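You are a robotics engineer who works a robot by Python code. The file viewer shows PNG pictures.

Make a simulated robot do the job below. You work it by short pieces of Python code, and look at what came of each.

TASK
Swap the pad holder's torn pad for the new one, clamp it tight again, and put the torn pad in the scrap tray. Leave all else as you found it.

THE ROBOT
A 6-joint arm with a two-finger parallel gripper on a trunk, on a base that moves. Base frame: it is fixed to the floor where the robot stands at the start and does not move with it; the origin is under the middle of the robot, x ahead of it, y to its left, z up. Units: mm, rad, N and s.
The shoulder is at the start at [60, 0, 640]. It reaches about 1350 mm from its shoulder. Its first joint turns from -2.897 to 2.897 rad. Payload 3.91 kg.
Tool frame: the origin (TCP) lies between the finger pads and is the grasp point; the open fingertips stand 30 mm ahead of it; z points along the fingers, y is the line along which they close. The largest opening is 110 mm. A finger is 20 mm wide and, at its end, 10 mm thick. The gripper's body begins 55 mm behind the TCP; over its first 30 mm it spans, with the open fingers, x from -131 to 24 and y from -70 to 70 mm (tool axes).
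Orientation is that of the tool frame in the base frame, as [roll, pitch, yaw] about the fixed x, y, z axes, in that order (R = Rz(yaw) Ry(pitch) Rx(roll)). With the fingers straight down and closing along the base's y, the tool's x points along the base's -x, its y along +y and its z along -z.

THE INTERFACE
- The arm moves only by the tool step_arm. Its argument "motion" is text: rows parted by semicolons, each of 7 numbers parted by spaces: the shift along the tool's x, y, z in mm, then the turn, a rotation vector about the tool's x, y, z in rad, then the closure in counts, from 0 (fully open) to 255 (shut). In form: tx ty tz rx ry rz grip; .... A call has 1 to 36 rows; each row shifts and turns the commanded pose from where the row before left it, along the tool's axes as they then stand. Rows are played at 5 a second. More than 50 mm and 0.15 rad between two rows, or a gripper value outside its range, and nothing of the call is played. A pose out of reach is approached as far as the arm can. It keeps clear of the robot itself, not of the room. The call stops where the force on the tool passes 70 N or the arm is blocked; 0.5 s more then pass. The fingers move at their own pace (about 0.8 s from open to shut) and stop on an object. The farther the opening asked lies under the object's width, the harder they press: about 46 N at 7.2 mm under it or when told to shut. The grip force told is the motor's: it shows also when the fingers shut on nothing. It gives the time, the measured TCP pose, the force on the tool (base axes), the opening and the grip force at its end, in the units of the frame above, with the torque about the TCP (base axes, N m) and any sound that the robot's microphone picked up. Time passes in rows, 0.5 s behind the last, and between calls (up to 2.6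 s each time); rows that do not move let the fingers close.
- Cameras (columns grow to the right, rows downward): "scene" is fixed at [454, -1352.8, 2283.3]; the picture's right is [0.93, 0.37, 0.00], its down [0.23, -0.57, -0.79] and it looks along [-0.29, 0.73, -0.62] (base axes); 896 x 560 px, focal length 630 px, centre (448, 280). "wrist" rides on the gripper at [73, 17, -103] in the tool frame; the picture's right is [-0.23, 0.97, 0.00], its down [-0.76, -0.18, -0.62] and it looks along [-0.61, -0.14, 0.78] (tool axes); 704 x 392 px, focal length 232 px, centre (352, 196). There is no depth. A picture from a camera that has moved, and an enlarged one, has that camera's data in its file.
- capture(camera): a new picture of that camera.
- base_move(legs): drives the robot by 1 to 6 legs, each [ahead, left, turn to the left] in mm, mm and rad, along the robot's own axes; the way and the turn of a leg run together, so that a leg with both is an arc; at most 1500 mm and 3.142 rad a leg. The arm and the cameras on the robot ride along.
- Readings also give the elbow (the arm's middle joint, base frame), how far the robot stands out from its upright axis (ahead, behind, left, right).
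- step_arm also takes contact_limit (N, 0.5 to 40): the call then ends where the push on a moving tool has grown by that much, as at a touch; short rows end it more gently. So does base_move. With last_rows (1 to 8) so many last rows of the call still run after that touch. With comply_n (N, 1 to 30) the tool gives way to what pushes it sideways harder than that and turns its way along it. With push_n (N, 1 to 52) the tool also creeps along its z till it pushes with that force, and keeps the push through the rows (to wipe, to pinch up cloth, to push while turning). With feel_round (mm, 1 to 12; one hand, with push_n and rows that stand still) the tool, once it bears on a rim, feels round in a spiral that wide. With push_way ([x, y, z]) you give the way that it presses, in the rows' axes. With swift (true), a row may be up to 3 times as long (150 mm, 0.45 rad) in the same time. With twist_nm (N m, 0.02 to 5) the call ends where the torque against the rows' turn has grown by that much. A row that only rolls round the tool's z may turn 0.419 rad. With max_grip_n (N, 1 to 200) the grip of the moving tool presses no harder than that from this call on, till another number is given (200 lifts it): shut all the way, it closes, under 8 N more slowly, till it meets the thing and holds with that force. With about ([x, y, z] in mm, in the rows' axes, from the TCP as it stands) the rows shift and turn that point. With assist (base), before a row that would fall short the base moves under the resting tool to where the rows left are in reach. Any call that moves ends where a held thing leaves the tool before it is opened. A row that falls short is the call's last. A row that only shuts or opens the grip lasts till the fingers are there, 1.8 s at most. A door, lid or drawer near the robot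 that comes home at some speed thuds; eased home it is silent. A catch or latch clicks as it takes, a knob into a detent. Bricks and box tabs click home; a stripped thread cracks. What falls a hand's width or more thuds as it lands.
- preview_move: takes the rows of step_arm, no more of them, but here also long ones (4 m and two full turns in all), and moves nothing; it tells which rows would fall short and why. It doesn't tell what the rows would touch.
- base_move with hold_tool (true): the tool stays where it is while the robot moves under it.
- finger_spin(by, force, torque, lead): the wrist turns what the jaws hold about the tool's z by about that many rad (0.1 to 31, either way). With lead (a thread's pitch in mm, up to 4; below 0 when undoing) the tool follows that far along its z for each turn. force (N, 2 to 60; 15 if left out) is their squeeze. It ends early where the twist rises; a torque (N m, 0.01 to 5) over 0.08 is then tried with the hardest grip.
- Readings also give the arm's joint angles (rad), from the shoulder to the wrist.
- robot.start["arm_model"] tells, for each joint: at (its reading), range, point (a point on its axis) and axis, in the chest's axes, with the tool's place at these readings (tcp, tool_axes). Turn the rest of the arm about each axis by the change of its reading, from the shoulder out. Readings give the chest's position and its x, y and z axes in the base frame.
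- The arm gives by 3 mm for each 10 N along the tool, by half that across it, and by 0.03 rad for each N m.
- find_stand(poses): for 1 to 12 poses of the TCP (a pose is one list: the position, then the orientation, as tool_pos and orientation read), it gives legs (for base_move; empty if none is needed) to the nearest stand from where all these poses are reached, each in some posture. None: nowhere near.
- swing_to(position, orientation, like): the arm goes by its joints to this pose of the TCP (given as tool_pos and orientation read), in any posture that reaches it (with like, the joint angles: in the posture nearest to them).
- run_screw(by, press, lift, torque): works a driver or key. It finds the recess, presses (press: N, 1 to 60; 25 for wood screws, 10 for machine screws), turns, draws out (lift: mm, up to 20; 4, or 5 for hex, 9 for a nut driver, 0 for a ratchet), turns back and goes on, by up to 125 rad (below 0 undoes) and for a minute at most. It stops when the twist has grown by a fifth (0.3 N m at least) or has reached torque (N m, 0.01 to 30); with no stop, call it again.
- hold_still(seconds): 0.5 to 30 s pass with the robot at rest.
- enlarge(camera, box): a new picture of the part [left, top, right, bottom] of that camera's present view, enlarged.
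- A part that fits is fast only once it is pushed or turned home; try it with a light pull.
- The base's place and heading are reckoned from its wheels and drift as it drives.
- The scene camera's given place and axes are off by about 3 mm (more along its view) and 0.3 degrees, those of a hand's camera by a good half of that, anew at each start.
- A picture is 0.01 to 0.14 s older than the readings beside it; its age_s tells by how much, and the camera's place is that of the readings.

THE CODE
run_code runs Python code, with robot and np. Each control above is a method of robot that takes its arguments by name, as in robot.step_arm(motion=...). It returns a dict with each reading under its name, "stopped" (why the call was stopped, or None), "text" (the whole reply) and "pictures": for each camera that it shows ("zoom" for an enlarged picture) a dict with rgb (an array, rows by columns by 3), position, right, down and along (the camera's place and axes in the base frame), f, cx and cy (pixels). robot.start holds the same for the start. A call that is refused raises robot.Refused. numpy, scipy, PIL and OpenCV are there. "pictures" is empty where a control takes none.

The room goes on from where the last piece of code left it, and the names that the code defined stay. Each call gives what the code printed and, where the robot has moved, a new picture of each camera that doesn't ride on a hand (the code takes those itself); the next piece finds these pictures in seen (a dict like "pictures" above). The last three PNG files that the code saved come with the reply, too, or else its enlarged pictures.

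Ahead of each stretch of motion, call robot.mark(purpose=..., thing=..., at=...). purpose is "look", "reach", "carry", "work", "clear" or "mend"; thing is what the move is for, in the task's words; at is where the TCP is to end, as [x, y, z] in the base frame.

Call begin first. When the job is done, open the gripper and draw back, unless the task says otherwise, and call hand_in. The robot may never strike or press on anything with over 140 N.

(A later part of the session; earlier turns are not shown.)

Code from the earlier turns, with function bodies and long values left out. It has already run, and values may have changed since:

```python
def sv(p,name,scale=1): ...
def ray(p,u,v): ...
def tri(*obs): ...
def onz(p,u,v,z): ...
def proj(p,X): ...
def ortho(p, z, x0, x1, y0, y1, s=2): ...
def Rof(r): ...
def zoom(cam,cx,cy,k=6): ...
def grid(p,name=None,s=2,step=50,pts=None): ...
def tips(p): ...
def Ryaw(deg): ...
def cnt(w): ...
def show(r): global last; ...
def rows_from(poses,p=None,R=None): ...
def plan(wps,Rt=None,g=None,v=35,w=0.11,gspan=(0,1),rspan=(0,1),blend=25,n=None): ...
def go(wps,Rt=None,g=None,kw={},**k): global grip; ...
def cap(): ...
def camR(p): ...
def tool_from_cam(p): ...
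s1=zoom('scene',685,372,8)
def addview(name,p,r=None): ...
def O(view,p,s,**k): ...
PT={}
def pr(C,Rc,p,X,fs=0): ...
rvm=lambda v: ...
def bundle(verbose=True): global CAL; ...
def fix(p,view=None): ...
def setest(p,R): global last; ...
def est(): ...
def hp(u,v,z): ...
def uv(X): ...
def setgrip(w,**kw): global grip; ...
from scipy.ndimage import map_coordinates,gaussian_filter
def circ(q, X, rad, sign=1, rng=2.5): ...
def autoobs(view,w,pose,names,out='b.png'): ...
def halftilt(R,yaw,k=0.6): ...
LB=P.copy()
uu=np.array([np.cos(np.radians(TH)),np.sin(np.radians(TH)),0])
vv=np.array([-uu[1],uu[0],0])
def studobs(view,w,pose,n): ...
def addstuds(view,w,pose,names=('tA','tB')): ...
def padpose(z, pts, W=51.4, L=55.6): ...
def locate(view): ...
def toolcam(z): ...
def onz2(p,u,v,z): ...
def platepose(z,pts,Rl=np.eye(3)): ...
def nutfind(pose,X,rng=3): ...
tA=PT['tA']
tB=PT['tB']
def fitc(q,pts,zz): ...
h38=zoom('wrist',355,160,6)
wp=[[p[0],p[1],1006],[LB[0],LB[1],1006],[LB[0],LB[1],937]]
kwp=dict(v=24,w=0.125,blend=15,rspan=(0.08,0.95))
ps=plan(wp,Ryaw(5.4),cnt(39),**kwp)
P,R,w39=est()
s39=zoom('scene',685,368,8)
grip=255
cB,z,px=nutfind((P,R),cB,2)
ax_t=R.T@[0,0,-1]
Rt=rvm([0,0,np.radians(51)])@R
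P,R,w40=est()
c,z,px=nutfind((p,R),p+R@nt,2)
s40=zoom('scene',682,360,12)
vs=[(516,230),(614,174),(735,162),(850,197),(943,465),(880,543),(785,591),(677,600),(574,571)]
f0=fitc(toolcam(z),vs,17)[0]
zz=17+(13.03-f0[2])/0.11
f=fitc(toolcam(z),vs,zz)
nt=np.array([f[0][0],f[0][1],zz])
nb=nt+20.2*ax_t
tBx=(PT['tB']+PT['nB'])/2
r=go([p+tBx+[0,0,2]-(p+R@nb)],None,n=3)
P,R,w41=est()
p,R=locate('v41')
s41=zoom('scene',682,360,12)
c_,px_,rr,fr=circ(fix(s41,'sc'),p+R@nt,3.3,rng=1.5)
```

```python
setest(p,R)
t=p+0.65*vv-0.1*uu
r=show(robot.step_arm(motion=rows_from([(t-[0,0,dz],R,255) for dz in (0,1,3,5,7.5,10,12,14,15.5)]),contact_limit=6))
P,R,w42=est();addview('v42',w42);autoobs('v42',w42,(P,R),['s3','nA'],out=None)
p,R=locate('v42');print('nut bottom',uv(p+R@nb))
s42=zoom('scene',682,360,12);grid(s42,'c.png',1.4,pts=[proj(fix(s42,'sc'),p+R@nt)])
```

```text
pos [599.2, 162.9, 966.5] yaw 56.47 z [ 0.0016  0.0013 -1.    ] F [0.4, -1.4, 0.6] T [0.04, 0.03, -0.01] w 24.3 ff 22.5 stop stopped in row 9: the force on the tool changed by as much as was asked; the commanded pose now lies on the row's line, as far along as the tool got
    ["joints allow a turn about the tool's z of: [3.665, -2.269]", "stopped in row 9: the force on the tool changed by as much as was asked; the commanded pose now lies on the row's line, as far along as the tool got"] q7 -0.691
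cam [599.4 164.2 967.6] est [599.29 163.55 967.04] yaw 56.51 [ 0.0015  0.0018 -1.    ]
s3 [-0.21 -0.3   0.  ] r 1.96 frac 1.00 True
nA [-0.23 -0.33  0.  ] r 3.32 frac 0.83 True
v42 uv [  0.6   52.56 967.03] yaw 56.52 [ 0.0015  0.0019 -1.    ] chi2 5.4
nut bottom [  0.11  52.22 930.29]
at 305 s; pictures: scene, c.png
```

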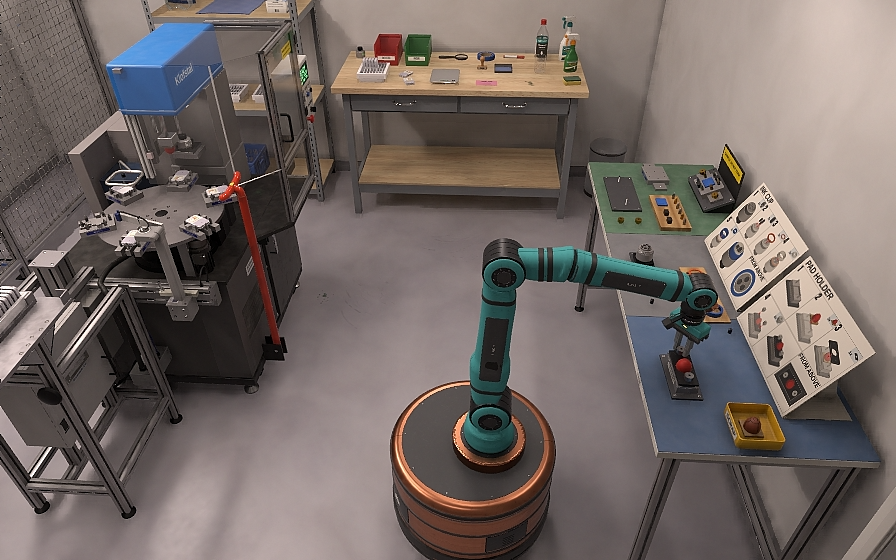

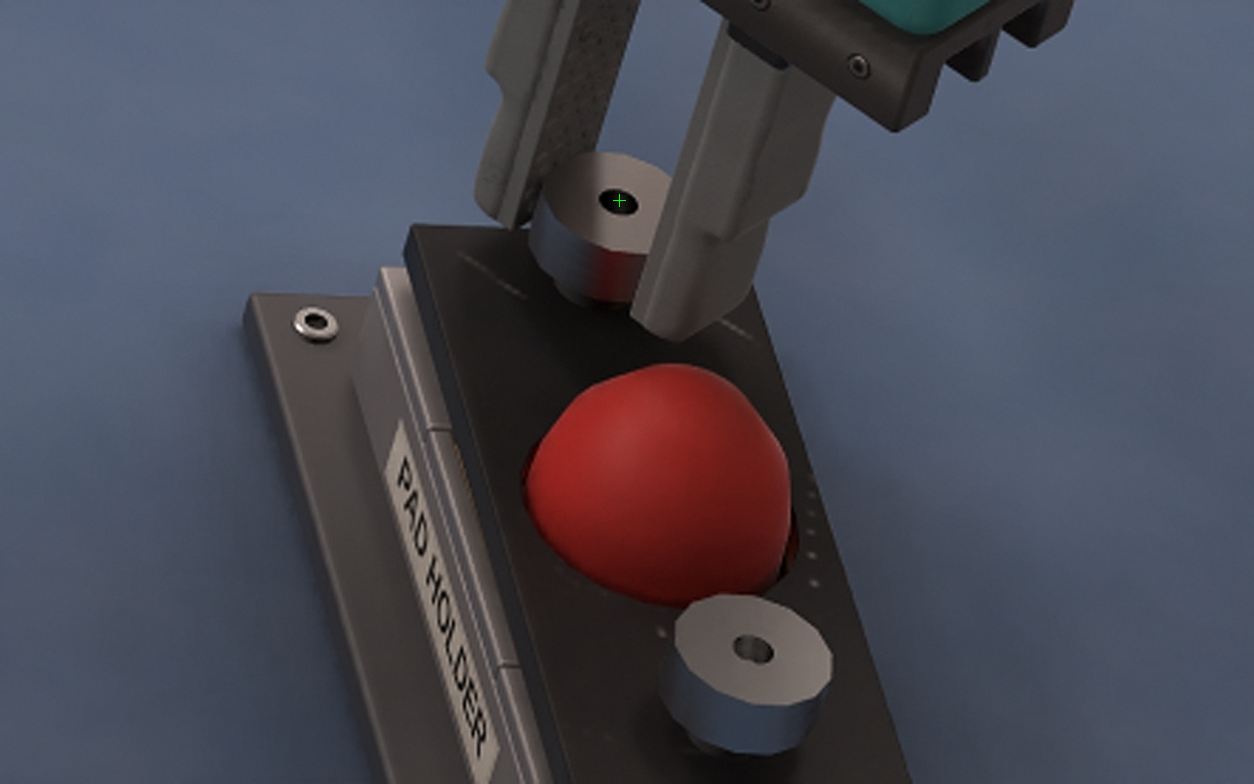

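```python
robot.mark(purpose='work',thing='far thumb nut (screw down tight)',at=[tB[0],tB[1],962.4])
r=show(robot.finger_spin(by=31,force=20,lead=1.0,torque=0.5))
P,R,w43=est();addview('v43',w43);autoobs('v43',w43,(P,R),['s1','s2','s3','s4','nA'],out=None)
p,R=locate('v43')
h43=zoom('wrist',355,160,6);grid(h43,'b.png',pts=[proj(fix(h43,'v43'),PT['nB']),proj(fix(h43,'v43'),PT['nB']+[0,0,4.4])])
s43=zoom('scene',685,368,8);grid(s43,'c.png',1.4,pts=[proj(fix(s43,'sc'),PT['nB'])])
```

```text
pos [599.2, 162.3, 962.1] yaw -133.82 z [-0.0032 -0.0025 -1.    ] F [-0.4, -0.1, 0.7] T [0.0, 0.0, 0.0] w 38.7 ff 0.1 stop None
    ['mean force: [0.11, -0.32, 0.43]', 'fingers rolled: 19.024', 'strokes: 10'] q7 2.63
cam [598.6 163.1 964.3] est [598.9  162.72 963.18] yaw -133.79 [-0.0038 -0.0026 -1.    ]
s1 [-1.97 -0.95  0.  ] r 1.57 frac 0.00 False
s2 [-0.37 -1.17  0.  ] r 2.02 frac 1.00 True
s3 [-2.22 -0.36  0.  ] r 1.39 frac 0.07 False
s4 [-0.46 -0.83  0.  ] r 2.00 frac 1.00 True
nA [-0.37 -0.87  0.  ] r 3.27 frac 1.00 True
v43 uv [  0.27  52.29 963.03] yaw -133.80 [-0.0039 -0.0022 -1.    ] chi2 15.2
at 362 s; pictures: scene, b.png, c.png
```

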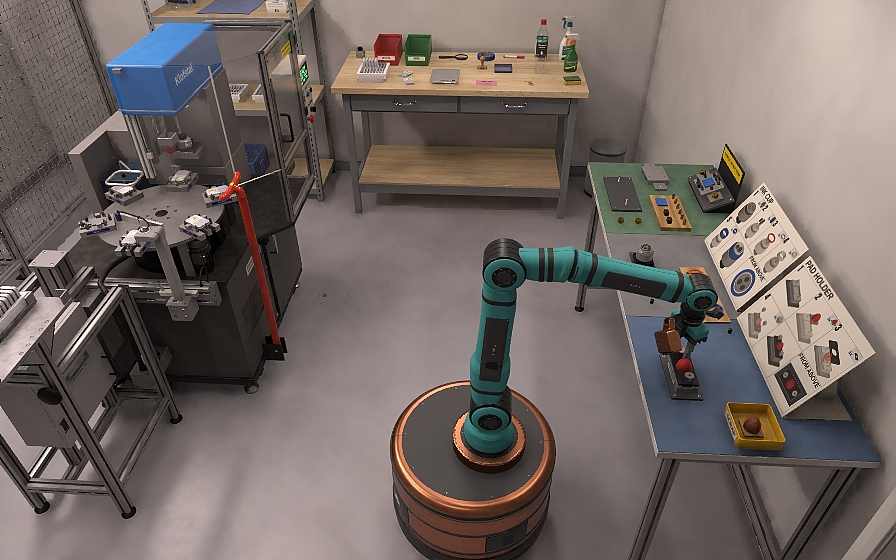

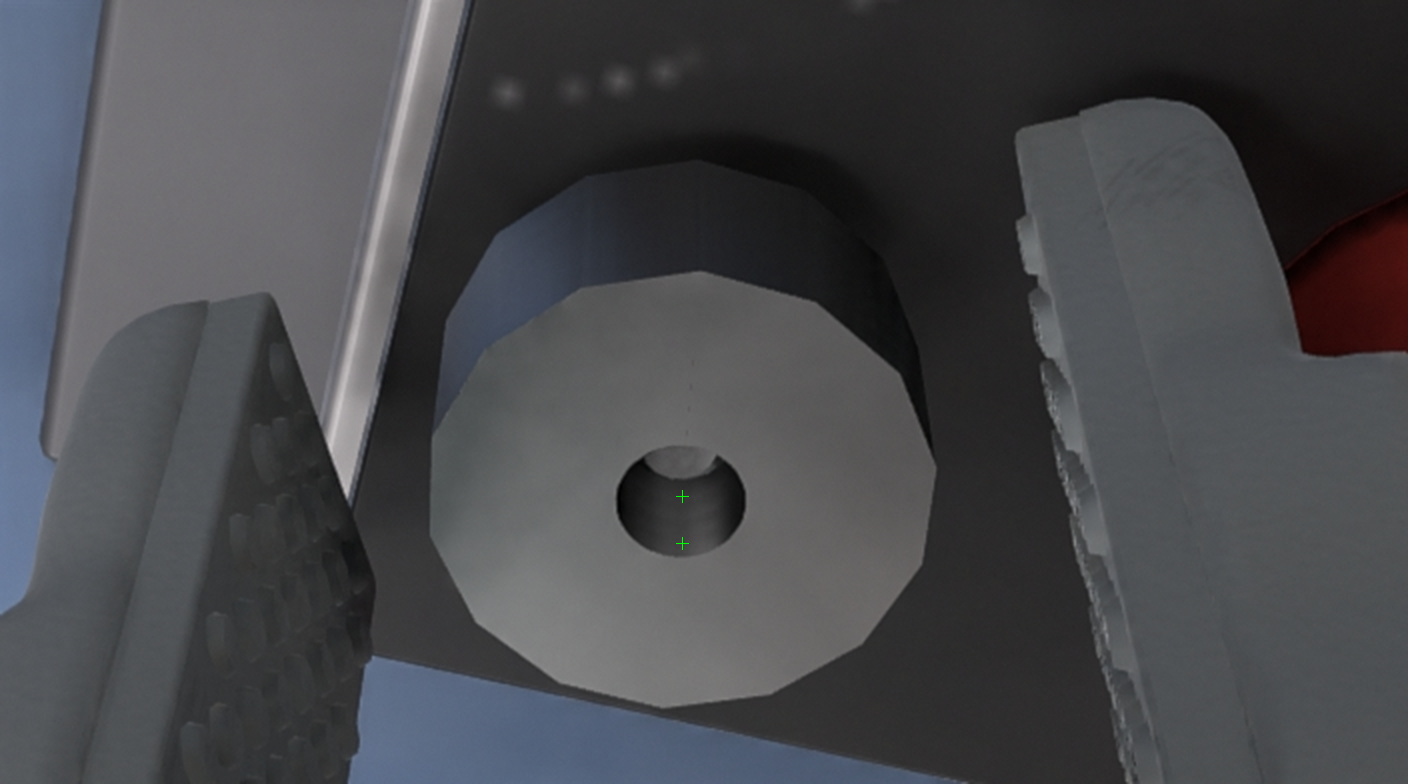

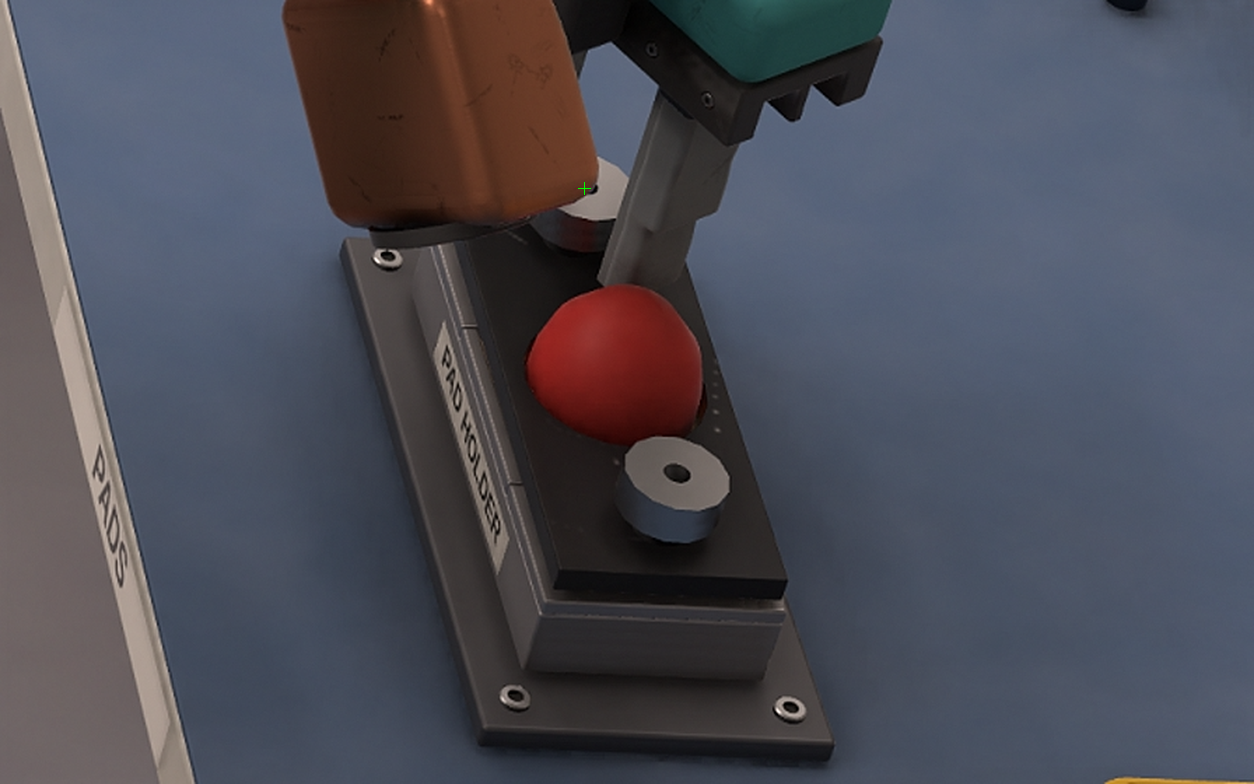

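```python
r=show(robot.finger_spin(by=12,force=25,lead=1.0,torque=0.5))
P,R,w44=est();addview('v44',w44);autoobs('v44',w44,(P,R),['s1','s2','s3','s4','nA'],out=None)
p,R=locate('v44')
h44=zoom('wrist',355,160,6);grid(h44,'b.png',pts=[proj(fix(h44,'v44'),PT['nB'])])
s44=zoom('scene',685,368,8);grid(s44,'c.png',1.4,pts=[proj(fix(s44,'sc'),PT['nB'])])
```

```text
pos [598.2, 162.4, 961.7] yaw -6.11 z [-0.011   0.0006 -0.9999] F [-0.6, -0.3, -1.1] T [0.02, -0.01, 0.02] w 38.0 ff 0.0 stop the twist at the wrist rose to the torque asked for
    ['mean force: [-0.14, -0.33, 0.02]', 'fingers rolled: 1.937', 'strokes: 4', 'stopped: the twist at the wrist rose to the torque asked for'] q7 0.4
cam [600.8 163.7 962.7] est [599.49 163.06 962.19] yaw -6.10 [-0.0108  0.002  -0.9999]
s1 [ 0.2  -0.53  0.  ] r 2.00 frac 1.00 True
s2 [-0.4  -1.97  0.  ] r 1.80 frac 0.00 False
s3 [ 0.21 -0.39  0.  ] r 2.01 frac 1.00 True
s4 [ 0.21 -0.26  0.  ] r 1.99 frac 1.00 True
nA [ 0.21 -0.3   0.  ] r 3.30 frac 0.96 True
v44 uv [  0.26  52.16 962.14] yaw -6.10 [-0.0108  0.0023 -0.9999] chi2 16.7
at 382 s; pictures: scene, b.png, c.png
```

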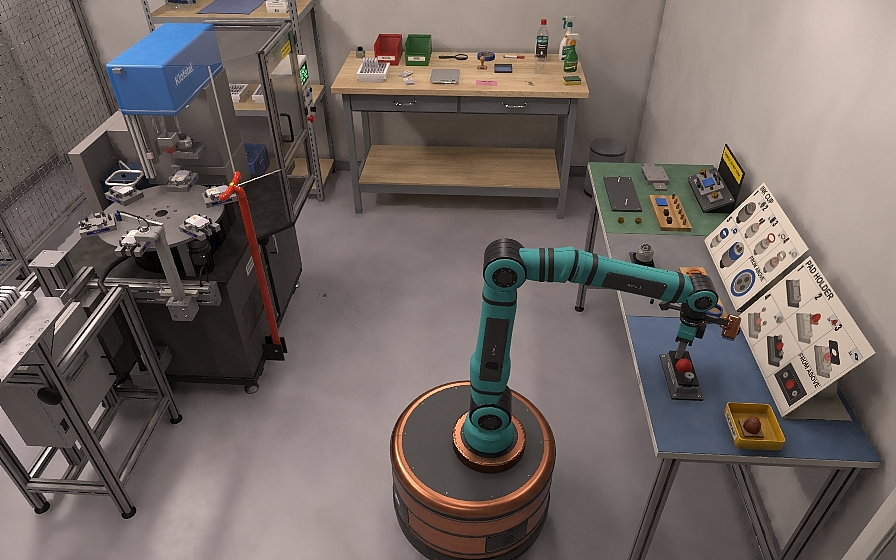

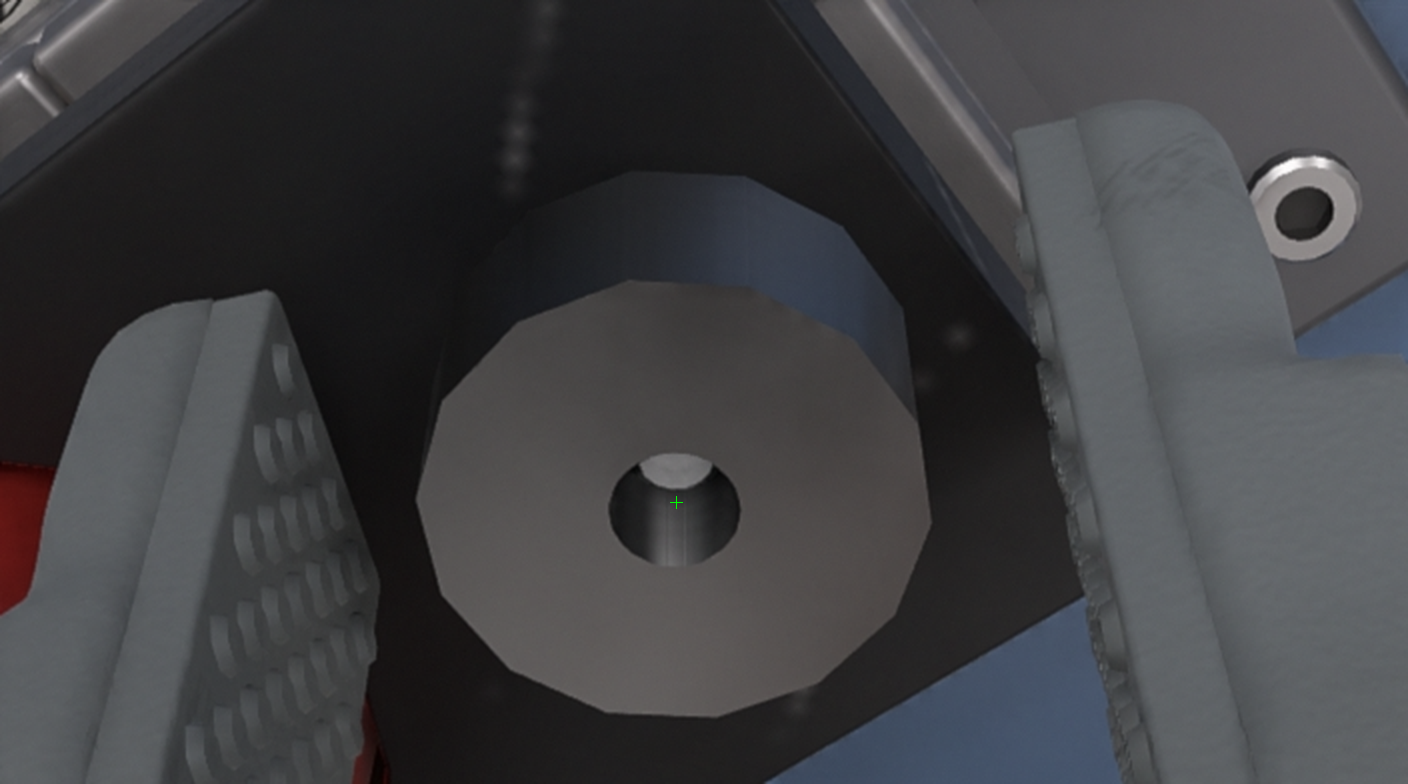

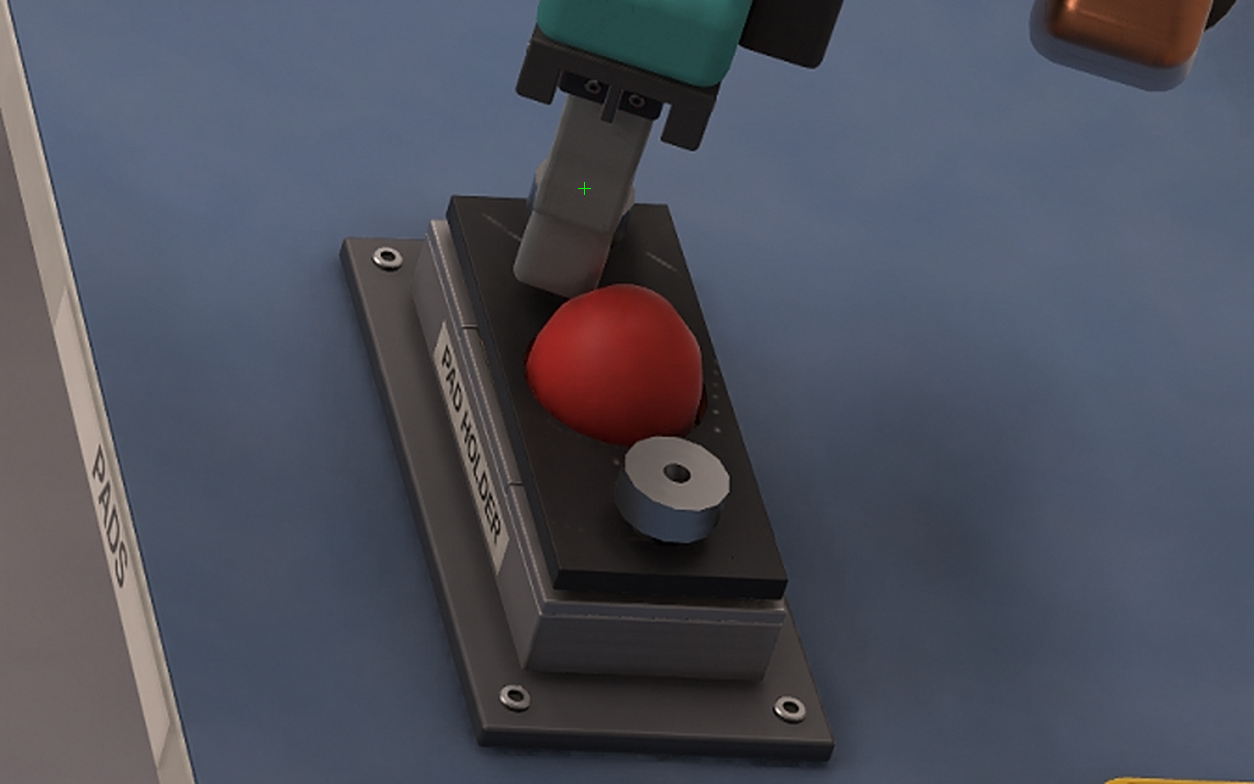

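```python
def polyang(q,X,rad=13.03):
    # turn of the 14-sided head (deg, modulo 25.7) from its outline
    g=gaussian_filter(q['rgb'].astype(float).mean(2),0.8)
    best=[]
    for a0 in np.arange(0,25.71,0.25):
        a=np.radians(a0+np.arange(15)*360/14);V=np.stack([np.cos(a),np.sin(a),0*a],1)
        E=np.concatenate([V[:-1]*(1-t)+V[1:]*t for t in np.linspace(0,1,8,endpoint=False)])
        o=proj(q,X+E*(rad+0.1))-0.5;i=proj(q,X+E*(rad-0.1))-0.5
        best.append((np.tanh(np.abs(map_coordinates(g,o.T[::-1],order=1)-map_coordinates(g,i.T[::-1],order=1))/25).mean(),a0))
    return max(best)[1]
print('plate corners (scene) now',[uv(onz2(fix(s44,'sc'),u/1.4,v/1.4,925.6)) for u,v in[(453,196),(667,205),(559,571),(787,580)]])
print('at the start',[uv(onz2(fix(s1,'sc'),u/1.5,v/1.5,925.6)) for u,v in[(479,163),(599,561),(843,570)]])
def turn(by,n=None,**kw):
    global grip
    n=n or int(np.ceil(abs(by)/0.22))+1
    sp=np.minimum(1,np.minimum(np.arange(n)+1,n-np.arange(n))/2.5);sp=sp/sp.sum()*by
    grip=255
    return show(robot.step_arm(motion='; '.join('0 0 0 0 0 %.4f 255'%a for a in sp),**kw))
robot.mark(purpose='mend',thing='far thumb nut (ease it to level the clamp plate)',at=[p[0],p[1],p[2]])
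r=show(robot.step_arm(motion='0 0 0 0 0 0 255',max_grip_n=200))
r=turn(-1.9)
h45a=zoom('wrist',355,160,6);grid(h45a,'a.png')
setgrip(38)
P,R,w45=est();addview('v45',w45);autoobs('v45',w45,(P,R),['s3','s4'],out=None)
p,R=locate('v45')
s45=zoom('scene',685,368,8);grid(s45,'c.png',1.4,pts=[proj(fix(s45,'sc'),PT['nB'])])
```

```text
plate corners (scene) now [array([-27.08,  68.04, 925.6 ]), array([ 30.16,  67.83, 925.6 ]), array([-29.05, -68.94, 925.6 ]), array([ 28.59, -68.71, 925.6 ])]
at the start [array([-28.77,  67.58, 925.6 ]), array([-28.83, -68.03, 925.6 ]), array([ 28.81, -67.6 , 925.6 ])]
pos [598.2, 162.2, 961.6] yaw -6.11 z [-0.011   0.0006 -0.9999] F [-0.1, -0.4, 0.1] T [-0.01, 0.0, 0.02] w 23.2 ff 46.3 stop None
    ['mean force: [0.15, -0.67, 0.08]', "joints allow a turn about the tool's z of: [2.618, -3.316]"] q7 0.398
pos [598.1, 162.2, 961.9] yaw 102.48 z [-0.003   0.0014 -1.    ] F [0.2, -0.7, 0.4] T [-0.02, -0.09, -0.25] w 23.2 ff 46.6 stop None
    ["joints allow a turn about the tool's z of: [4.363, -1.396]"] q7 -1.496
pos [598.2, 162.3, 961.7] yaw 103.05 z [-0.0064  0.0026 -1.    ] F [-0.3, 0.1, 0.0] T [0.0, 0.03, 0.01] w 37.9 ff 0.0 stop None
    ['mean force: [-0.1, -0.13, 0.39]', "joints allow a turn about the tool's z of: [4.363, -1.396]"] q7 -1.504
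cam [599.2 164.1 960.9] est [598.72 163.18 961.3 ] yaw 103.02 [-0.0066  0.0026 -1.    ]
s3 [-1.03 -0.61  0.  ] r 1.61 frac 0.59 False
s4 [-0.89  2.04  0.  ] r 1.82 frac 0.58 False
v45 uv [ -0.36  52.16 961.3 ] yaw 103.02 [-0.0066  0.0026 -1.    ] chi2 7.0
at 386 s; pictures: scene, a.png, c.png
```

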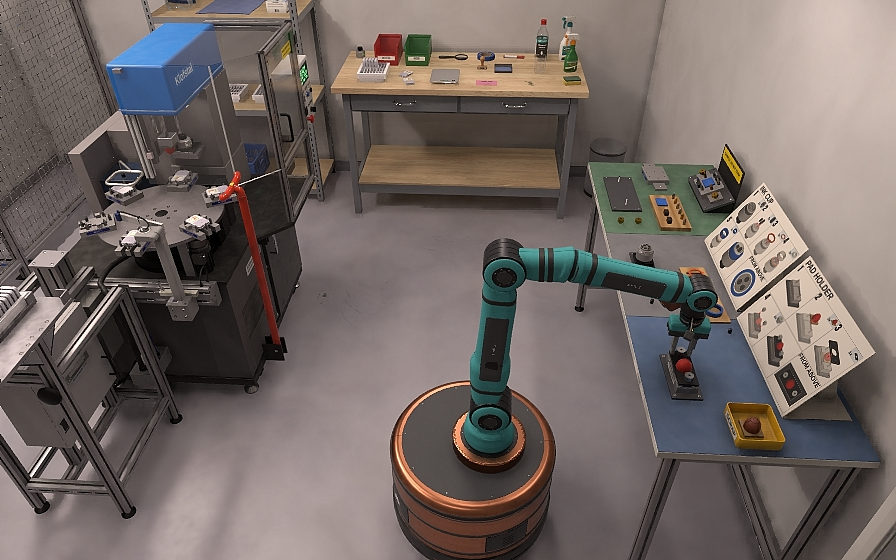

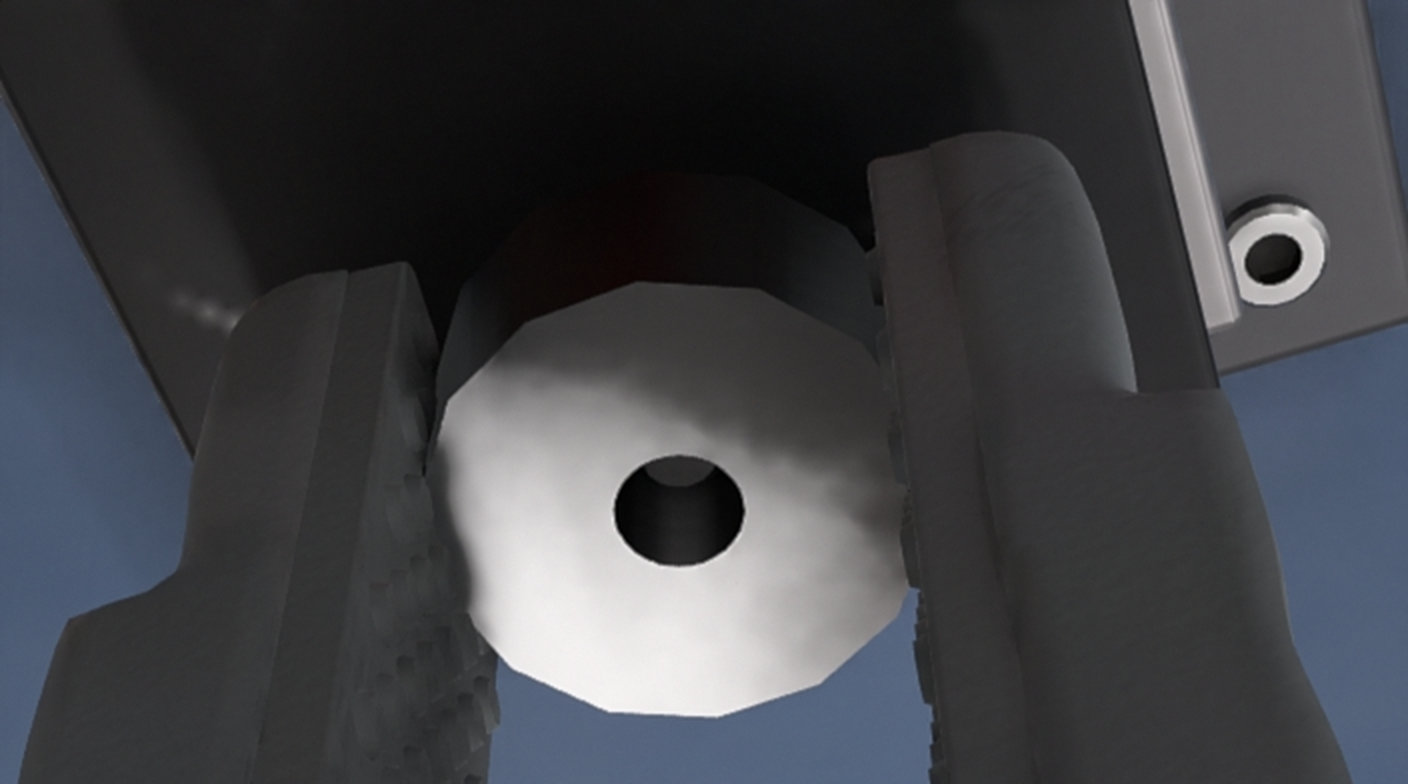

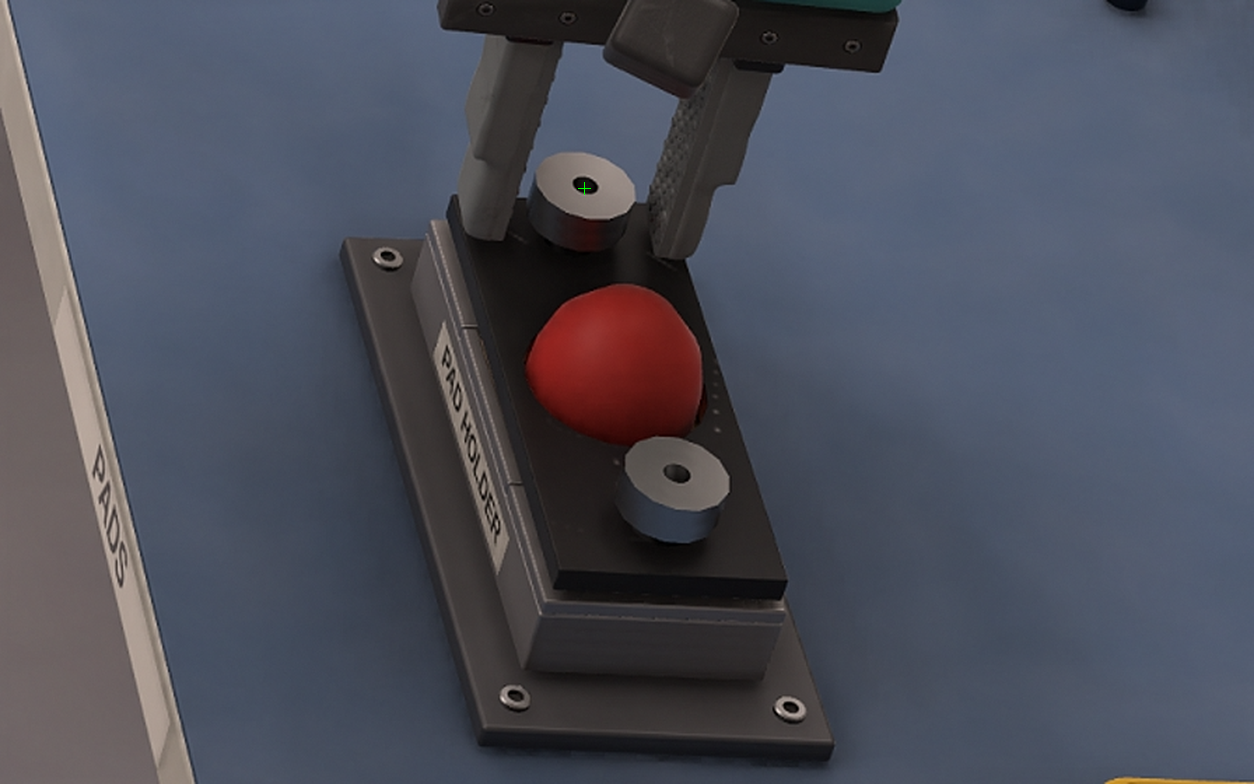

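```python
r=show(robot.step_arm(motion='0 0 0 0 0 0 255'))
r=turn(-1.25)
setgrip(39)
P,R,w46=est();addview('v46',w46);autoobs('v46',w46,(P,R),['s3','s4'],out=None)
p,R=locate('v46');setest(p,R)
robot.mark(purpose='mend',thing='near thumb nut (ease it to level the clamp plate)',at=[tA[0],tA[1],962.4])
r=go([[p[0],p[1],1003],[tA[0],tA[1],1003],[tA[0],tA[1],980]],Ryaw(45),v=20,w=0.13,blend=14,rspan=(0.15,1.0))
P,R,w47=est();addview('v47',w47);autoobs('v47',w47,(P,R),['s1','s2','nA'],out=None)
p,R=locate('v47')
s47=zoom('scene',685,368,8);grid(s47,'c.png',1.4)
```

```text
pos [598.1, 162.4, 961.7] yaw 103.05 z [-0.0059  0.0007 -1.    ] F [-1.1, -1.1, 1.4] T [0.04, -0.05, 0.0] w 23.3 ff 45.9 stop None
    ['mean force: [-0.02, -0.08, 0.17]', "joints allow a turn about the tool's z of: [4.363, -1.396]"] q7 -1.504
pos [598.0, 162.3, 961.9] yaw 174.33 z [-0.0062 -0.002  -1.    ] F [0.1, -0.8, -0.9] T [0.01, -0.06, -0.08] w 23.2 ff 46.2 stop None
    ["joints allow a turn about the tool's z of: [5.76, -0.175]"] q7 -2.749
pos [599.3, 162.8, 961.9] yaw 174.79 z [-0.006 -0.    -1.   ] F [-0.2, -0.4, 0.0] T [0.01, 0.0, 0.0] w 39.2 ff 0.2 stop None
    ['mean force: [-0.12, -0.13, -0.7]', "joints allow a turn about the tool's z of: [5.76, -0.175]"] q7 -2.756
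cam [598.5 162.2 963.2] est [598.89 162.48 962.57] yaw 174.81 [-0.0075 -0.0017 -1.    ]
s3 [ 1.7  -1.31  0.  ] r 2.11 frac 0.00 False
s4 [-0.21 -1.29  0.  ] r 1.95 frac 1.00 True
v46 uv [  0.17  52.37 962.85] yaw 174.81 [-0.0075 -0.0014 -1.    ] chi2 15.6
pos [631.6, 61.6, 979.1] yaw 44.72 z [-0.0046  0.0061 -1.    ] F [0.4, -0.2, 0.1] T [-0.01, 0.02, 0.01] w 39.2 ff 0.2 stop None
    ["joints allow a turn about the tool's z of: [3.665, -2.269]"] q7 -0.674
cam [631.9  63.  977.9] est [631.73  62.28 978.51] yaw 44.75 [-0.0037  0.0057 -1.    ]
s1 [ 0.44 -0.51  0.  ] r 2.02 frac 1.00 True
s2 [-0.97 -1.72  0.  ] r 0.33 frac 0.50 False
nA [ 0.5  -0.65  0.  ] r 3.27 frac 0.79 True
v47 uv [ -0.63 -53.32 978.56] yaw 44.76 [-0.0036  0.0056 -1.    ] chi2 9.4
at 395 s; pictures: scene, c.png
```

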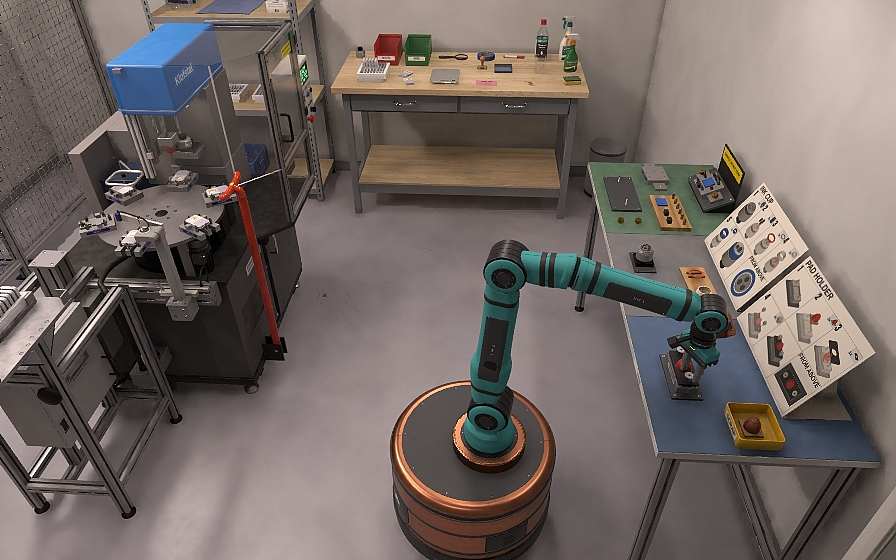

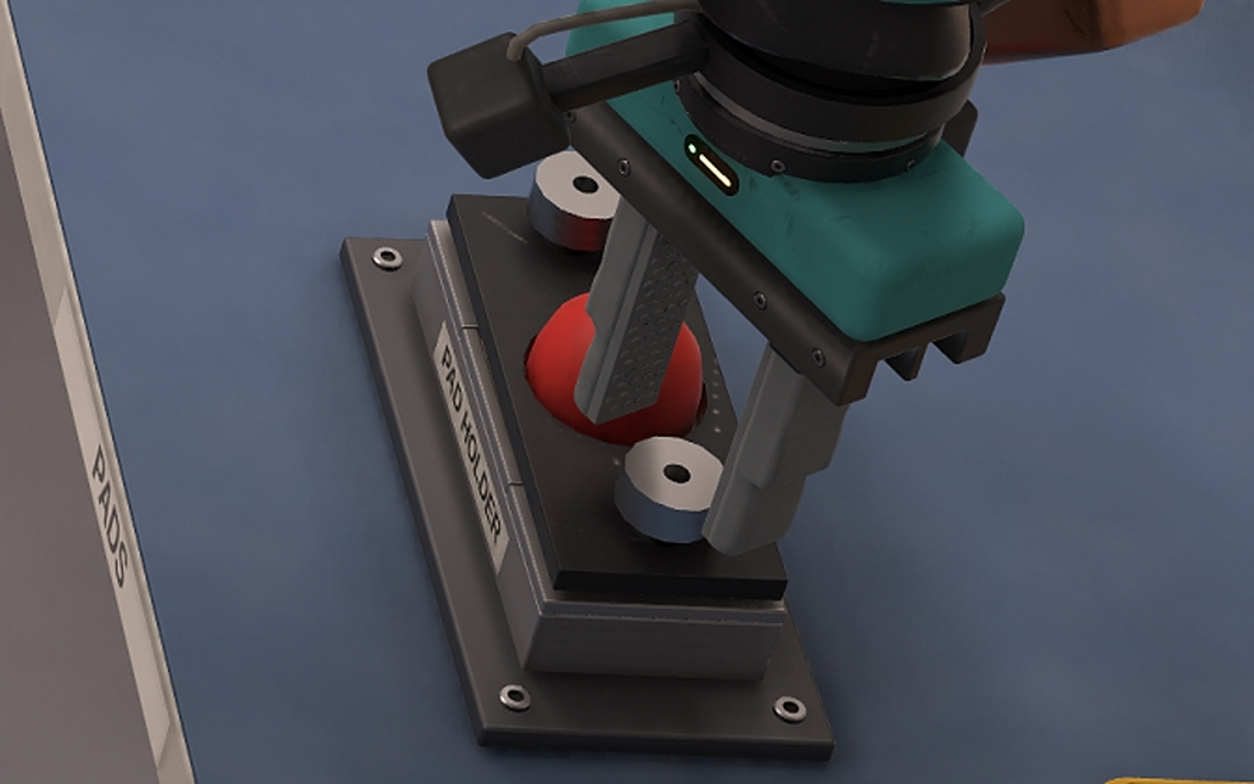

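```python
setest(p,R)
r=go([[tA[0],tA[1],970],[tA[0],tA[1],962.6]],halftilt(R,45),cnt(33),v=8,blend=4)
P,R,w48=est();addview('v48',w48);autoobs('v48',w48,(P,R),['s1','nA'],out=None)
p,R=locate('v48');print(R.T@(PT['nA']-p))
h48=zoom('wrist',355,160,6);grid(h48,'a.png')
r=show(robot.step_arm(motion='0 0 0 0 0 0 255'))
r=turn(-2.1)
h49=zoom('wrist',355,160,6);grid(h49,'b.png')
s49=zoom('scene',685,368,8);grid(s49,'c.png',1.4)
```

```text
pos [631.6, 63.6, 962.1] yaw 45.30 z [-0.001  -0.0033 -1.    ] F [0.0, 0.0, 0.1] T [-0.01, -0.01, -0.03] w 33.1 ff 0.1 stop None
    ["joints allow a turn about the tool's z of: [3.665, -2.269]"] q7 -0.675
cam [632.5  65.  962.3] est [632.06  64.32 962.2 ] yaw 45.32 [-0.0014 -0.0028 -1.    ]
s1 [ 0.21 -0.28  0.  ] r 2.02 frac 1.00 True
nA [ 0.05 -0.53  0.  ] r 3.26 frac 0.80 True
v48 uv [  0.46 -51.76 962.56] yaw 45.33 [-0.0015 -0.003  -1.    ] chi2 7.1
[ 0.43375168 -0.00219088 16.76584348]
pos [631.5, 63.5, 961.8] yaw 45.30 z [ 0.0032 -0.0004 -1.    ] F [1.0, 1.0, 0.5] T [-0.02, 0.08, 0.05] w 24.6 ff 45.7 stop None
    ['mean force: [0.41, 0.47, -0.01]', "joints allow a turn about the tool's z of: [3.665, -2.269]"] q7 -0.677
pos [631.1, 63.7, 962.4] yaw 164.64 z [ 0.001   0.0035 -1.    ] F [0.2, -0.1, 0.9] T [0.02, -0.05, -0.42] w 24.8 ff 46.0 stop None
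    ["joints allow a turn about the tool's z of: [5.76, -0.175]"] q7 -2.761
at 400 s; pictures: scene, a.png, b.png, c.png
```

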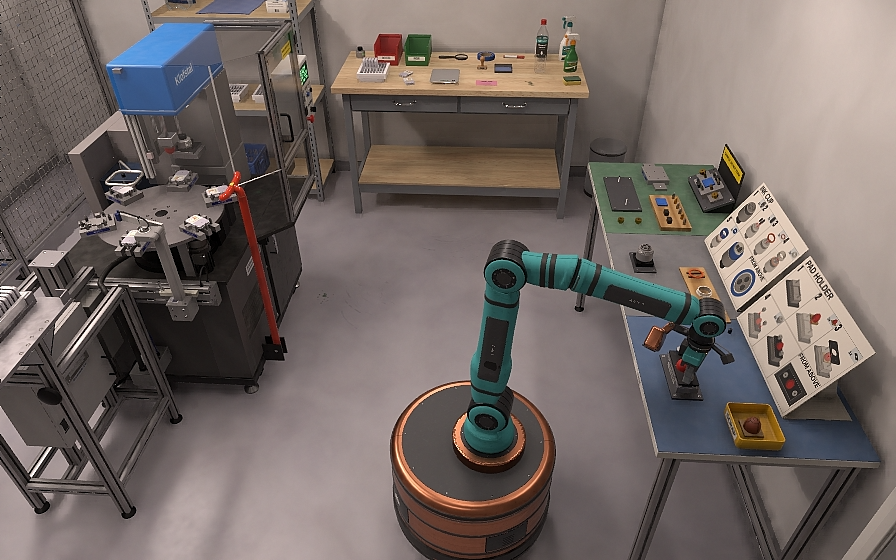

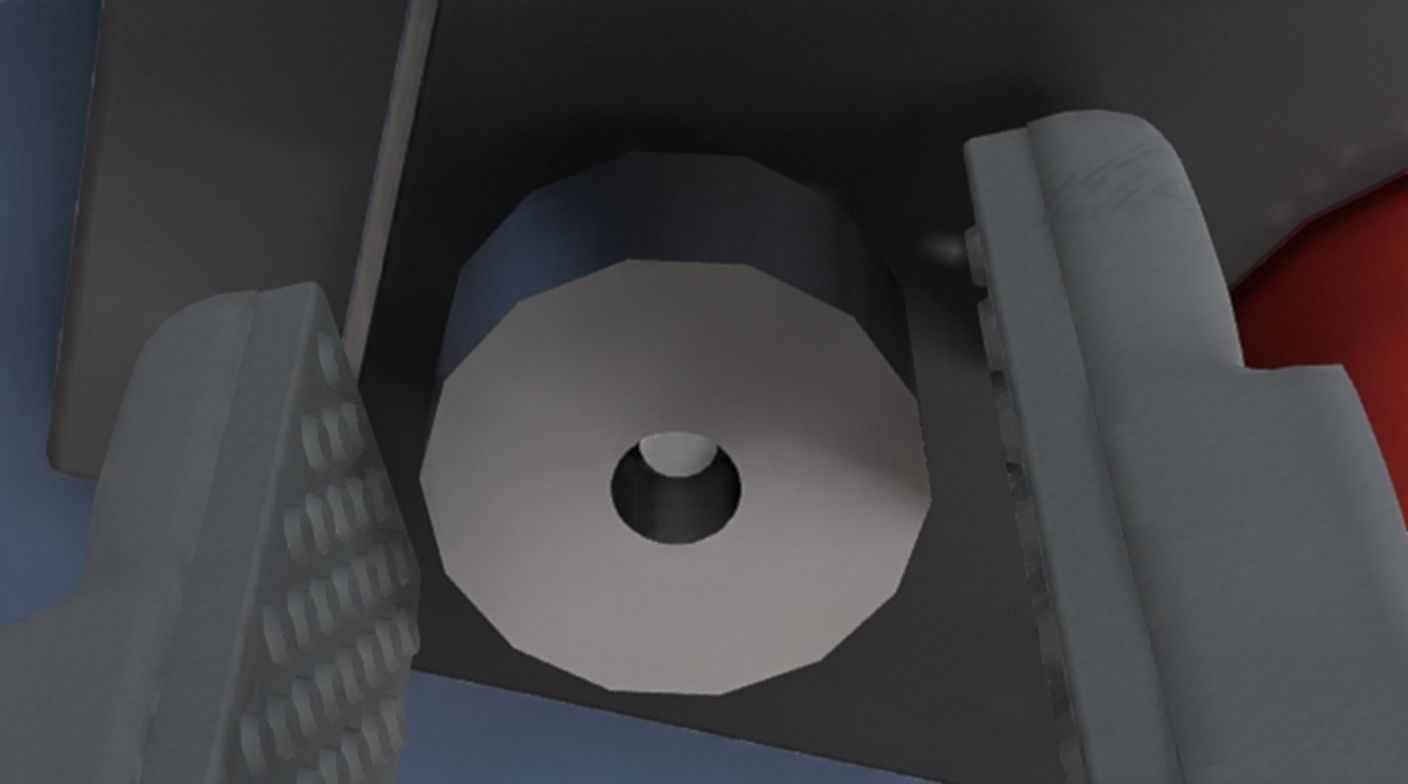

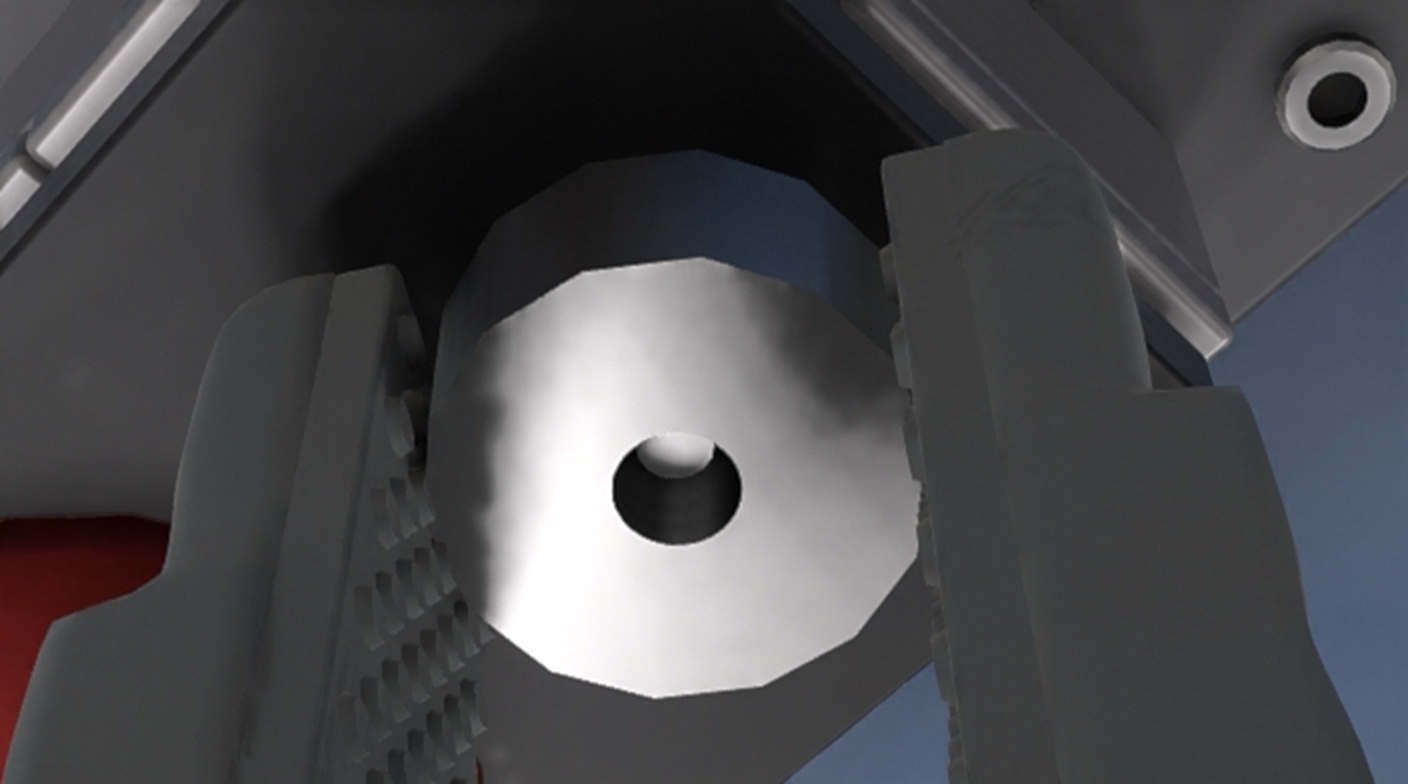

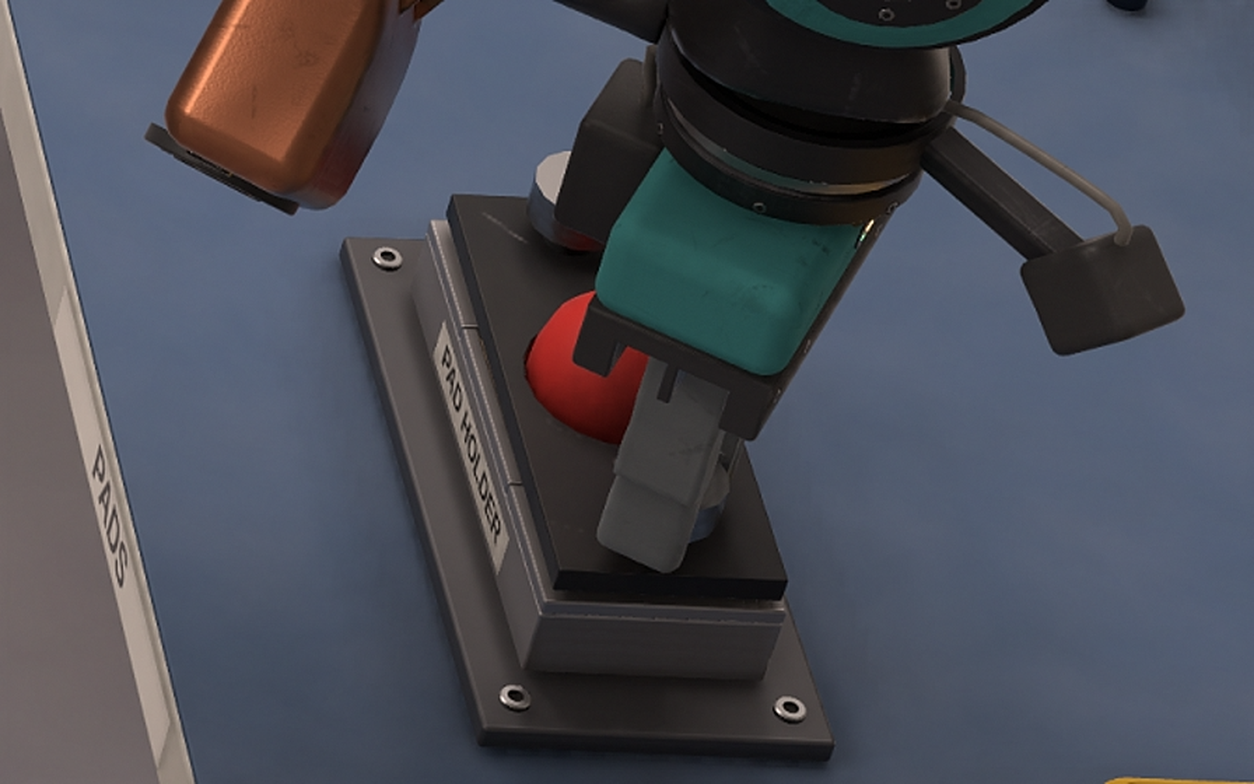

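```python
setgrip(39)
P,R,w50=est();addview('v50',w50);autoobs('v50',w50,(P,R),['s1','s2','s4'],out=None)
p,R=locate('v50')
h50=zoom('wrist',355,160,6)
def nutang(h,view,X):
    q=fix(h,view);c,px,rr,fr=circ(q,X,3.3,rng=1.8);return polyang(q,c)
print('A angle',nutang(h38,'v38',PT['nA']),nutang(h48,'v48',PT['nA']),nutang(h50,'v50',PT['nA']))
def hop(T,yaw,name,refs,ztop=962.8):
    global p,R
    setest(p,R)
    go([[p[0],p[1],1003],[T[0],T[1],1003],[T[0],T[1],981]],Ryaw(yaw),cnt(39),v=20,w=0.13,blend=14,rspan=(0.15,1.0))
    P,R,w=est();addview(name,w);autoobs(name,w,(P,R),refs,out=None);p,R=locate(name);setest(p,R)
    go([[T[0],T[1],970],[T[0],T[1],ztop]],halftilt(R,yaw,0.4),cnt(33),v=8,blend=4)
    P,R,w=est();addview(name+'b',w);autoobs(name+'b',w,(P,R),refs,out=None);p,R=locate(name+'b')
    print('nut in tool',(R.T@(np.array([T[0],T[1],945.8])-p)).round(2))
robot.mark(purpose='mend',thing='far thumb nut (slacken it to level the clamp plate)',at=[tBx[0],tBx[1],963])
hop(tBx,58,'v51',['s3','nA'],963.4)
h51=zoom('wrist',355,160,6);grid(h51,'a.png')
r=show(robot.step_arm(motion='0 0 0 0 0 0 255'))
r=turn(-2.0)
h52=zoom('wrist',355,160,6);grid(h52,'b.png')
s52=zoom('scene',685,368,8);grid(s52,'c.png',1.4)
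```

```text
pos [631.2, 63.5, 962.2] yaw 165.68 z [ 0.0006  0.0025 -1.    ] F [0.0, 1.2, 0.2] T [-0.03, 0.0, 0.01] w 38.5 ff 0.1 stop None
    ['mean force: [-0.13, 0.18, 0.4]', "joints allow a turn about the tool's z of: [5.76, -0.175]"] q7 -2.779
cam [631.   64.3 962.8] est [631.08  63.91 962.51] yaw 165.63 [-0.0003  0.0022 -1.    ]
s1 [-0.41 -0.29  0.  ] r 1.97 frac 1.00 True
s2 [-0.26 -0.17  0.  ] r 1.99 frac 1.00 True
s4 [-0.4   0.05  0.  ] r 1.91 frac 1.00 True
v50 uv [ -0.17 -52.1  962.25] yaw 165.62 [-0.0002  0.0022 -1.    ] chi2 4.1
A angle 17.0 17.0 17.75
pos [598.9, 162.4, 981.7] yaw 57.85 z [-0.     -0.0012 -1.    ] F [-1.1, -0.2, 0.0] T [0.03, -0.03, 0.0] w 38.5 ff 0.0 stop None
    ["joints allow a turn about the tool's z of: [3.665, -2.269]"] q7 -0.716
cam [599.5 163.4 982.3] est [599.21 162.92 982.  ] yaw 57.93 [-0.0006 -0.0011 -1.    ]
s3 [-0.24 -0.81  0.  ] r 1.97 frac 1.00 True
nA [-0.13 -1.05  0.  ] r 3.33 frac 0.81 True
v51 uv [  0.55  52.55 981.74] yaw 57.95 [-0.0006 -0.0009 -1.    ] chi2 10.1
pos [599.0, 162.5, 962.1] yaw 58.02 z [-0.0021 -0.0022 -1.    ] F [0.1, -0.3, -0.1] T [0.03, -0.01, 0.0] w 33.6 ff 0.1 stop None
    ["joints allow a turn about the tool's z of: [3.665, -2.269]"] q7 -0.717
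cam [599.6 164.  963. ] est [599.28 163.25 962.53] yaw 58.03 [-0.0026 -0.0007 -1.    ]
s3 [ 0.11 -0.25  0.  ] r 1.95 frac 1.00 True
nA [-0.72  0.74  0.  ] r 3.27 frac 0.84 True
v51b uv [  0.    51.83 963.67] yaw 58.03 [-0.0027 -0.0008 -1.    ] chi2 15.0
nut in tool [-0.11  0.11 17.87]
pos [598.8, 162.5, 961.8] yaw 57.85 z [-0.0005  0.0003 -1.    ] F [0.8, 0.0, -0.5] T [-0.04, 0.15, 0.0] w 24.6 ff 45.6 stop None
    ['mean force: [0.05, -0.02, -0.16]', "joints allow a turn about the tool's z of: [3.665, -2.269]"] q7 -0.717
pos [599.1, 162.6, 962.1] yaw 172.15 z [ 0.0001  0.0006 -1.    ] F [0.1, 0.3, 0.4] T [0.01, -0.04, -0.13] w 24.6 ff 46.3 stop None
    ["joints allow a turn about the tool's z of: [5.585, -0.175]"] q7 -2.712
at 410 s; pictures: scene, a.png, b.png, c.png
```

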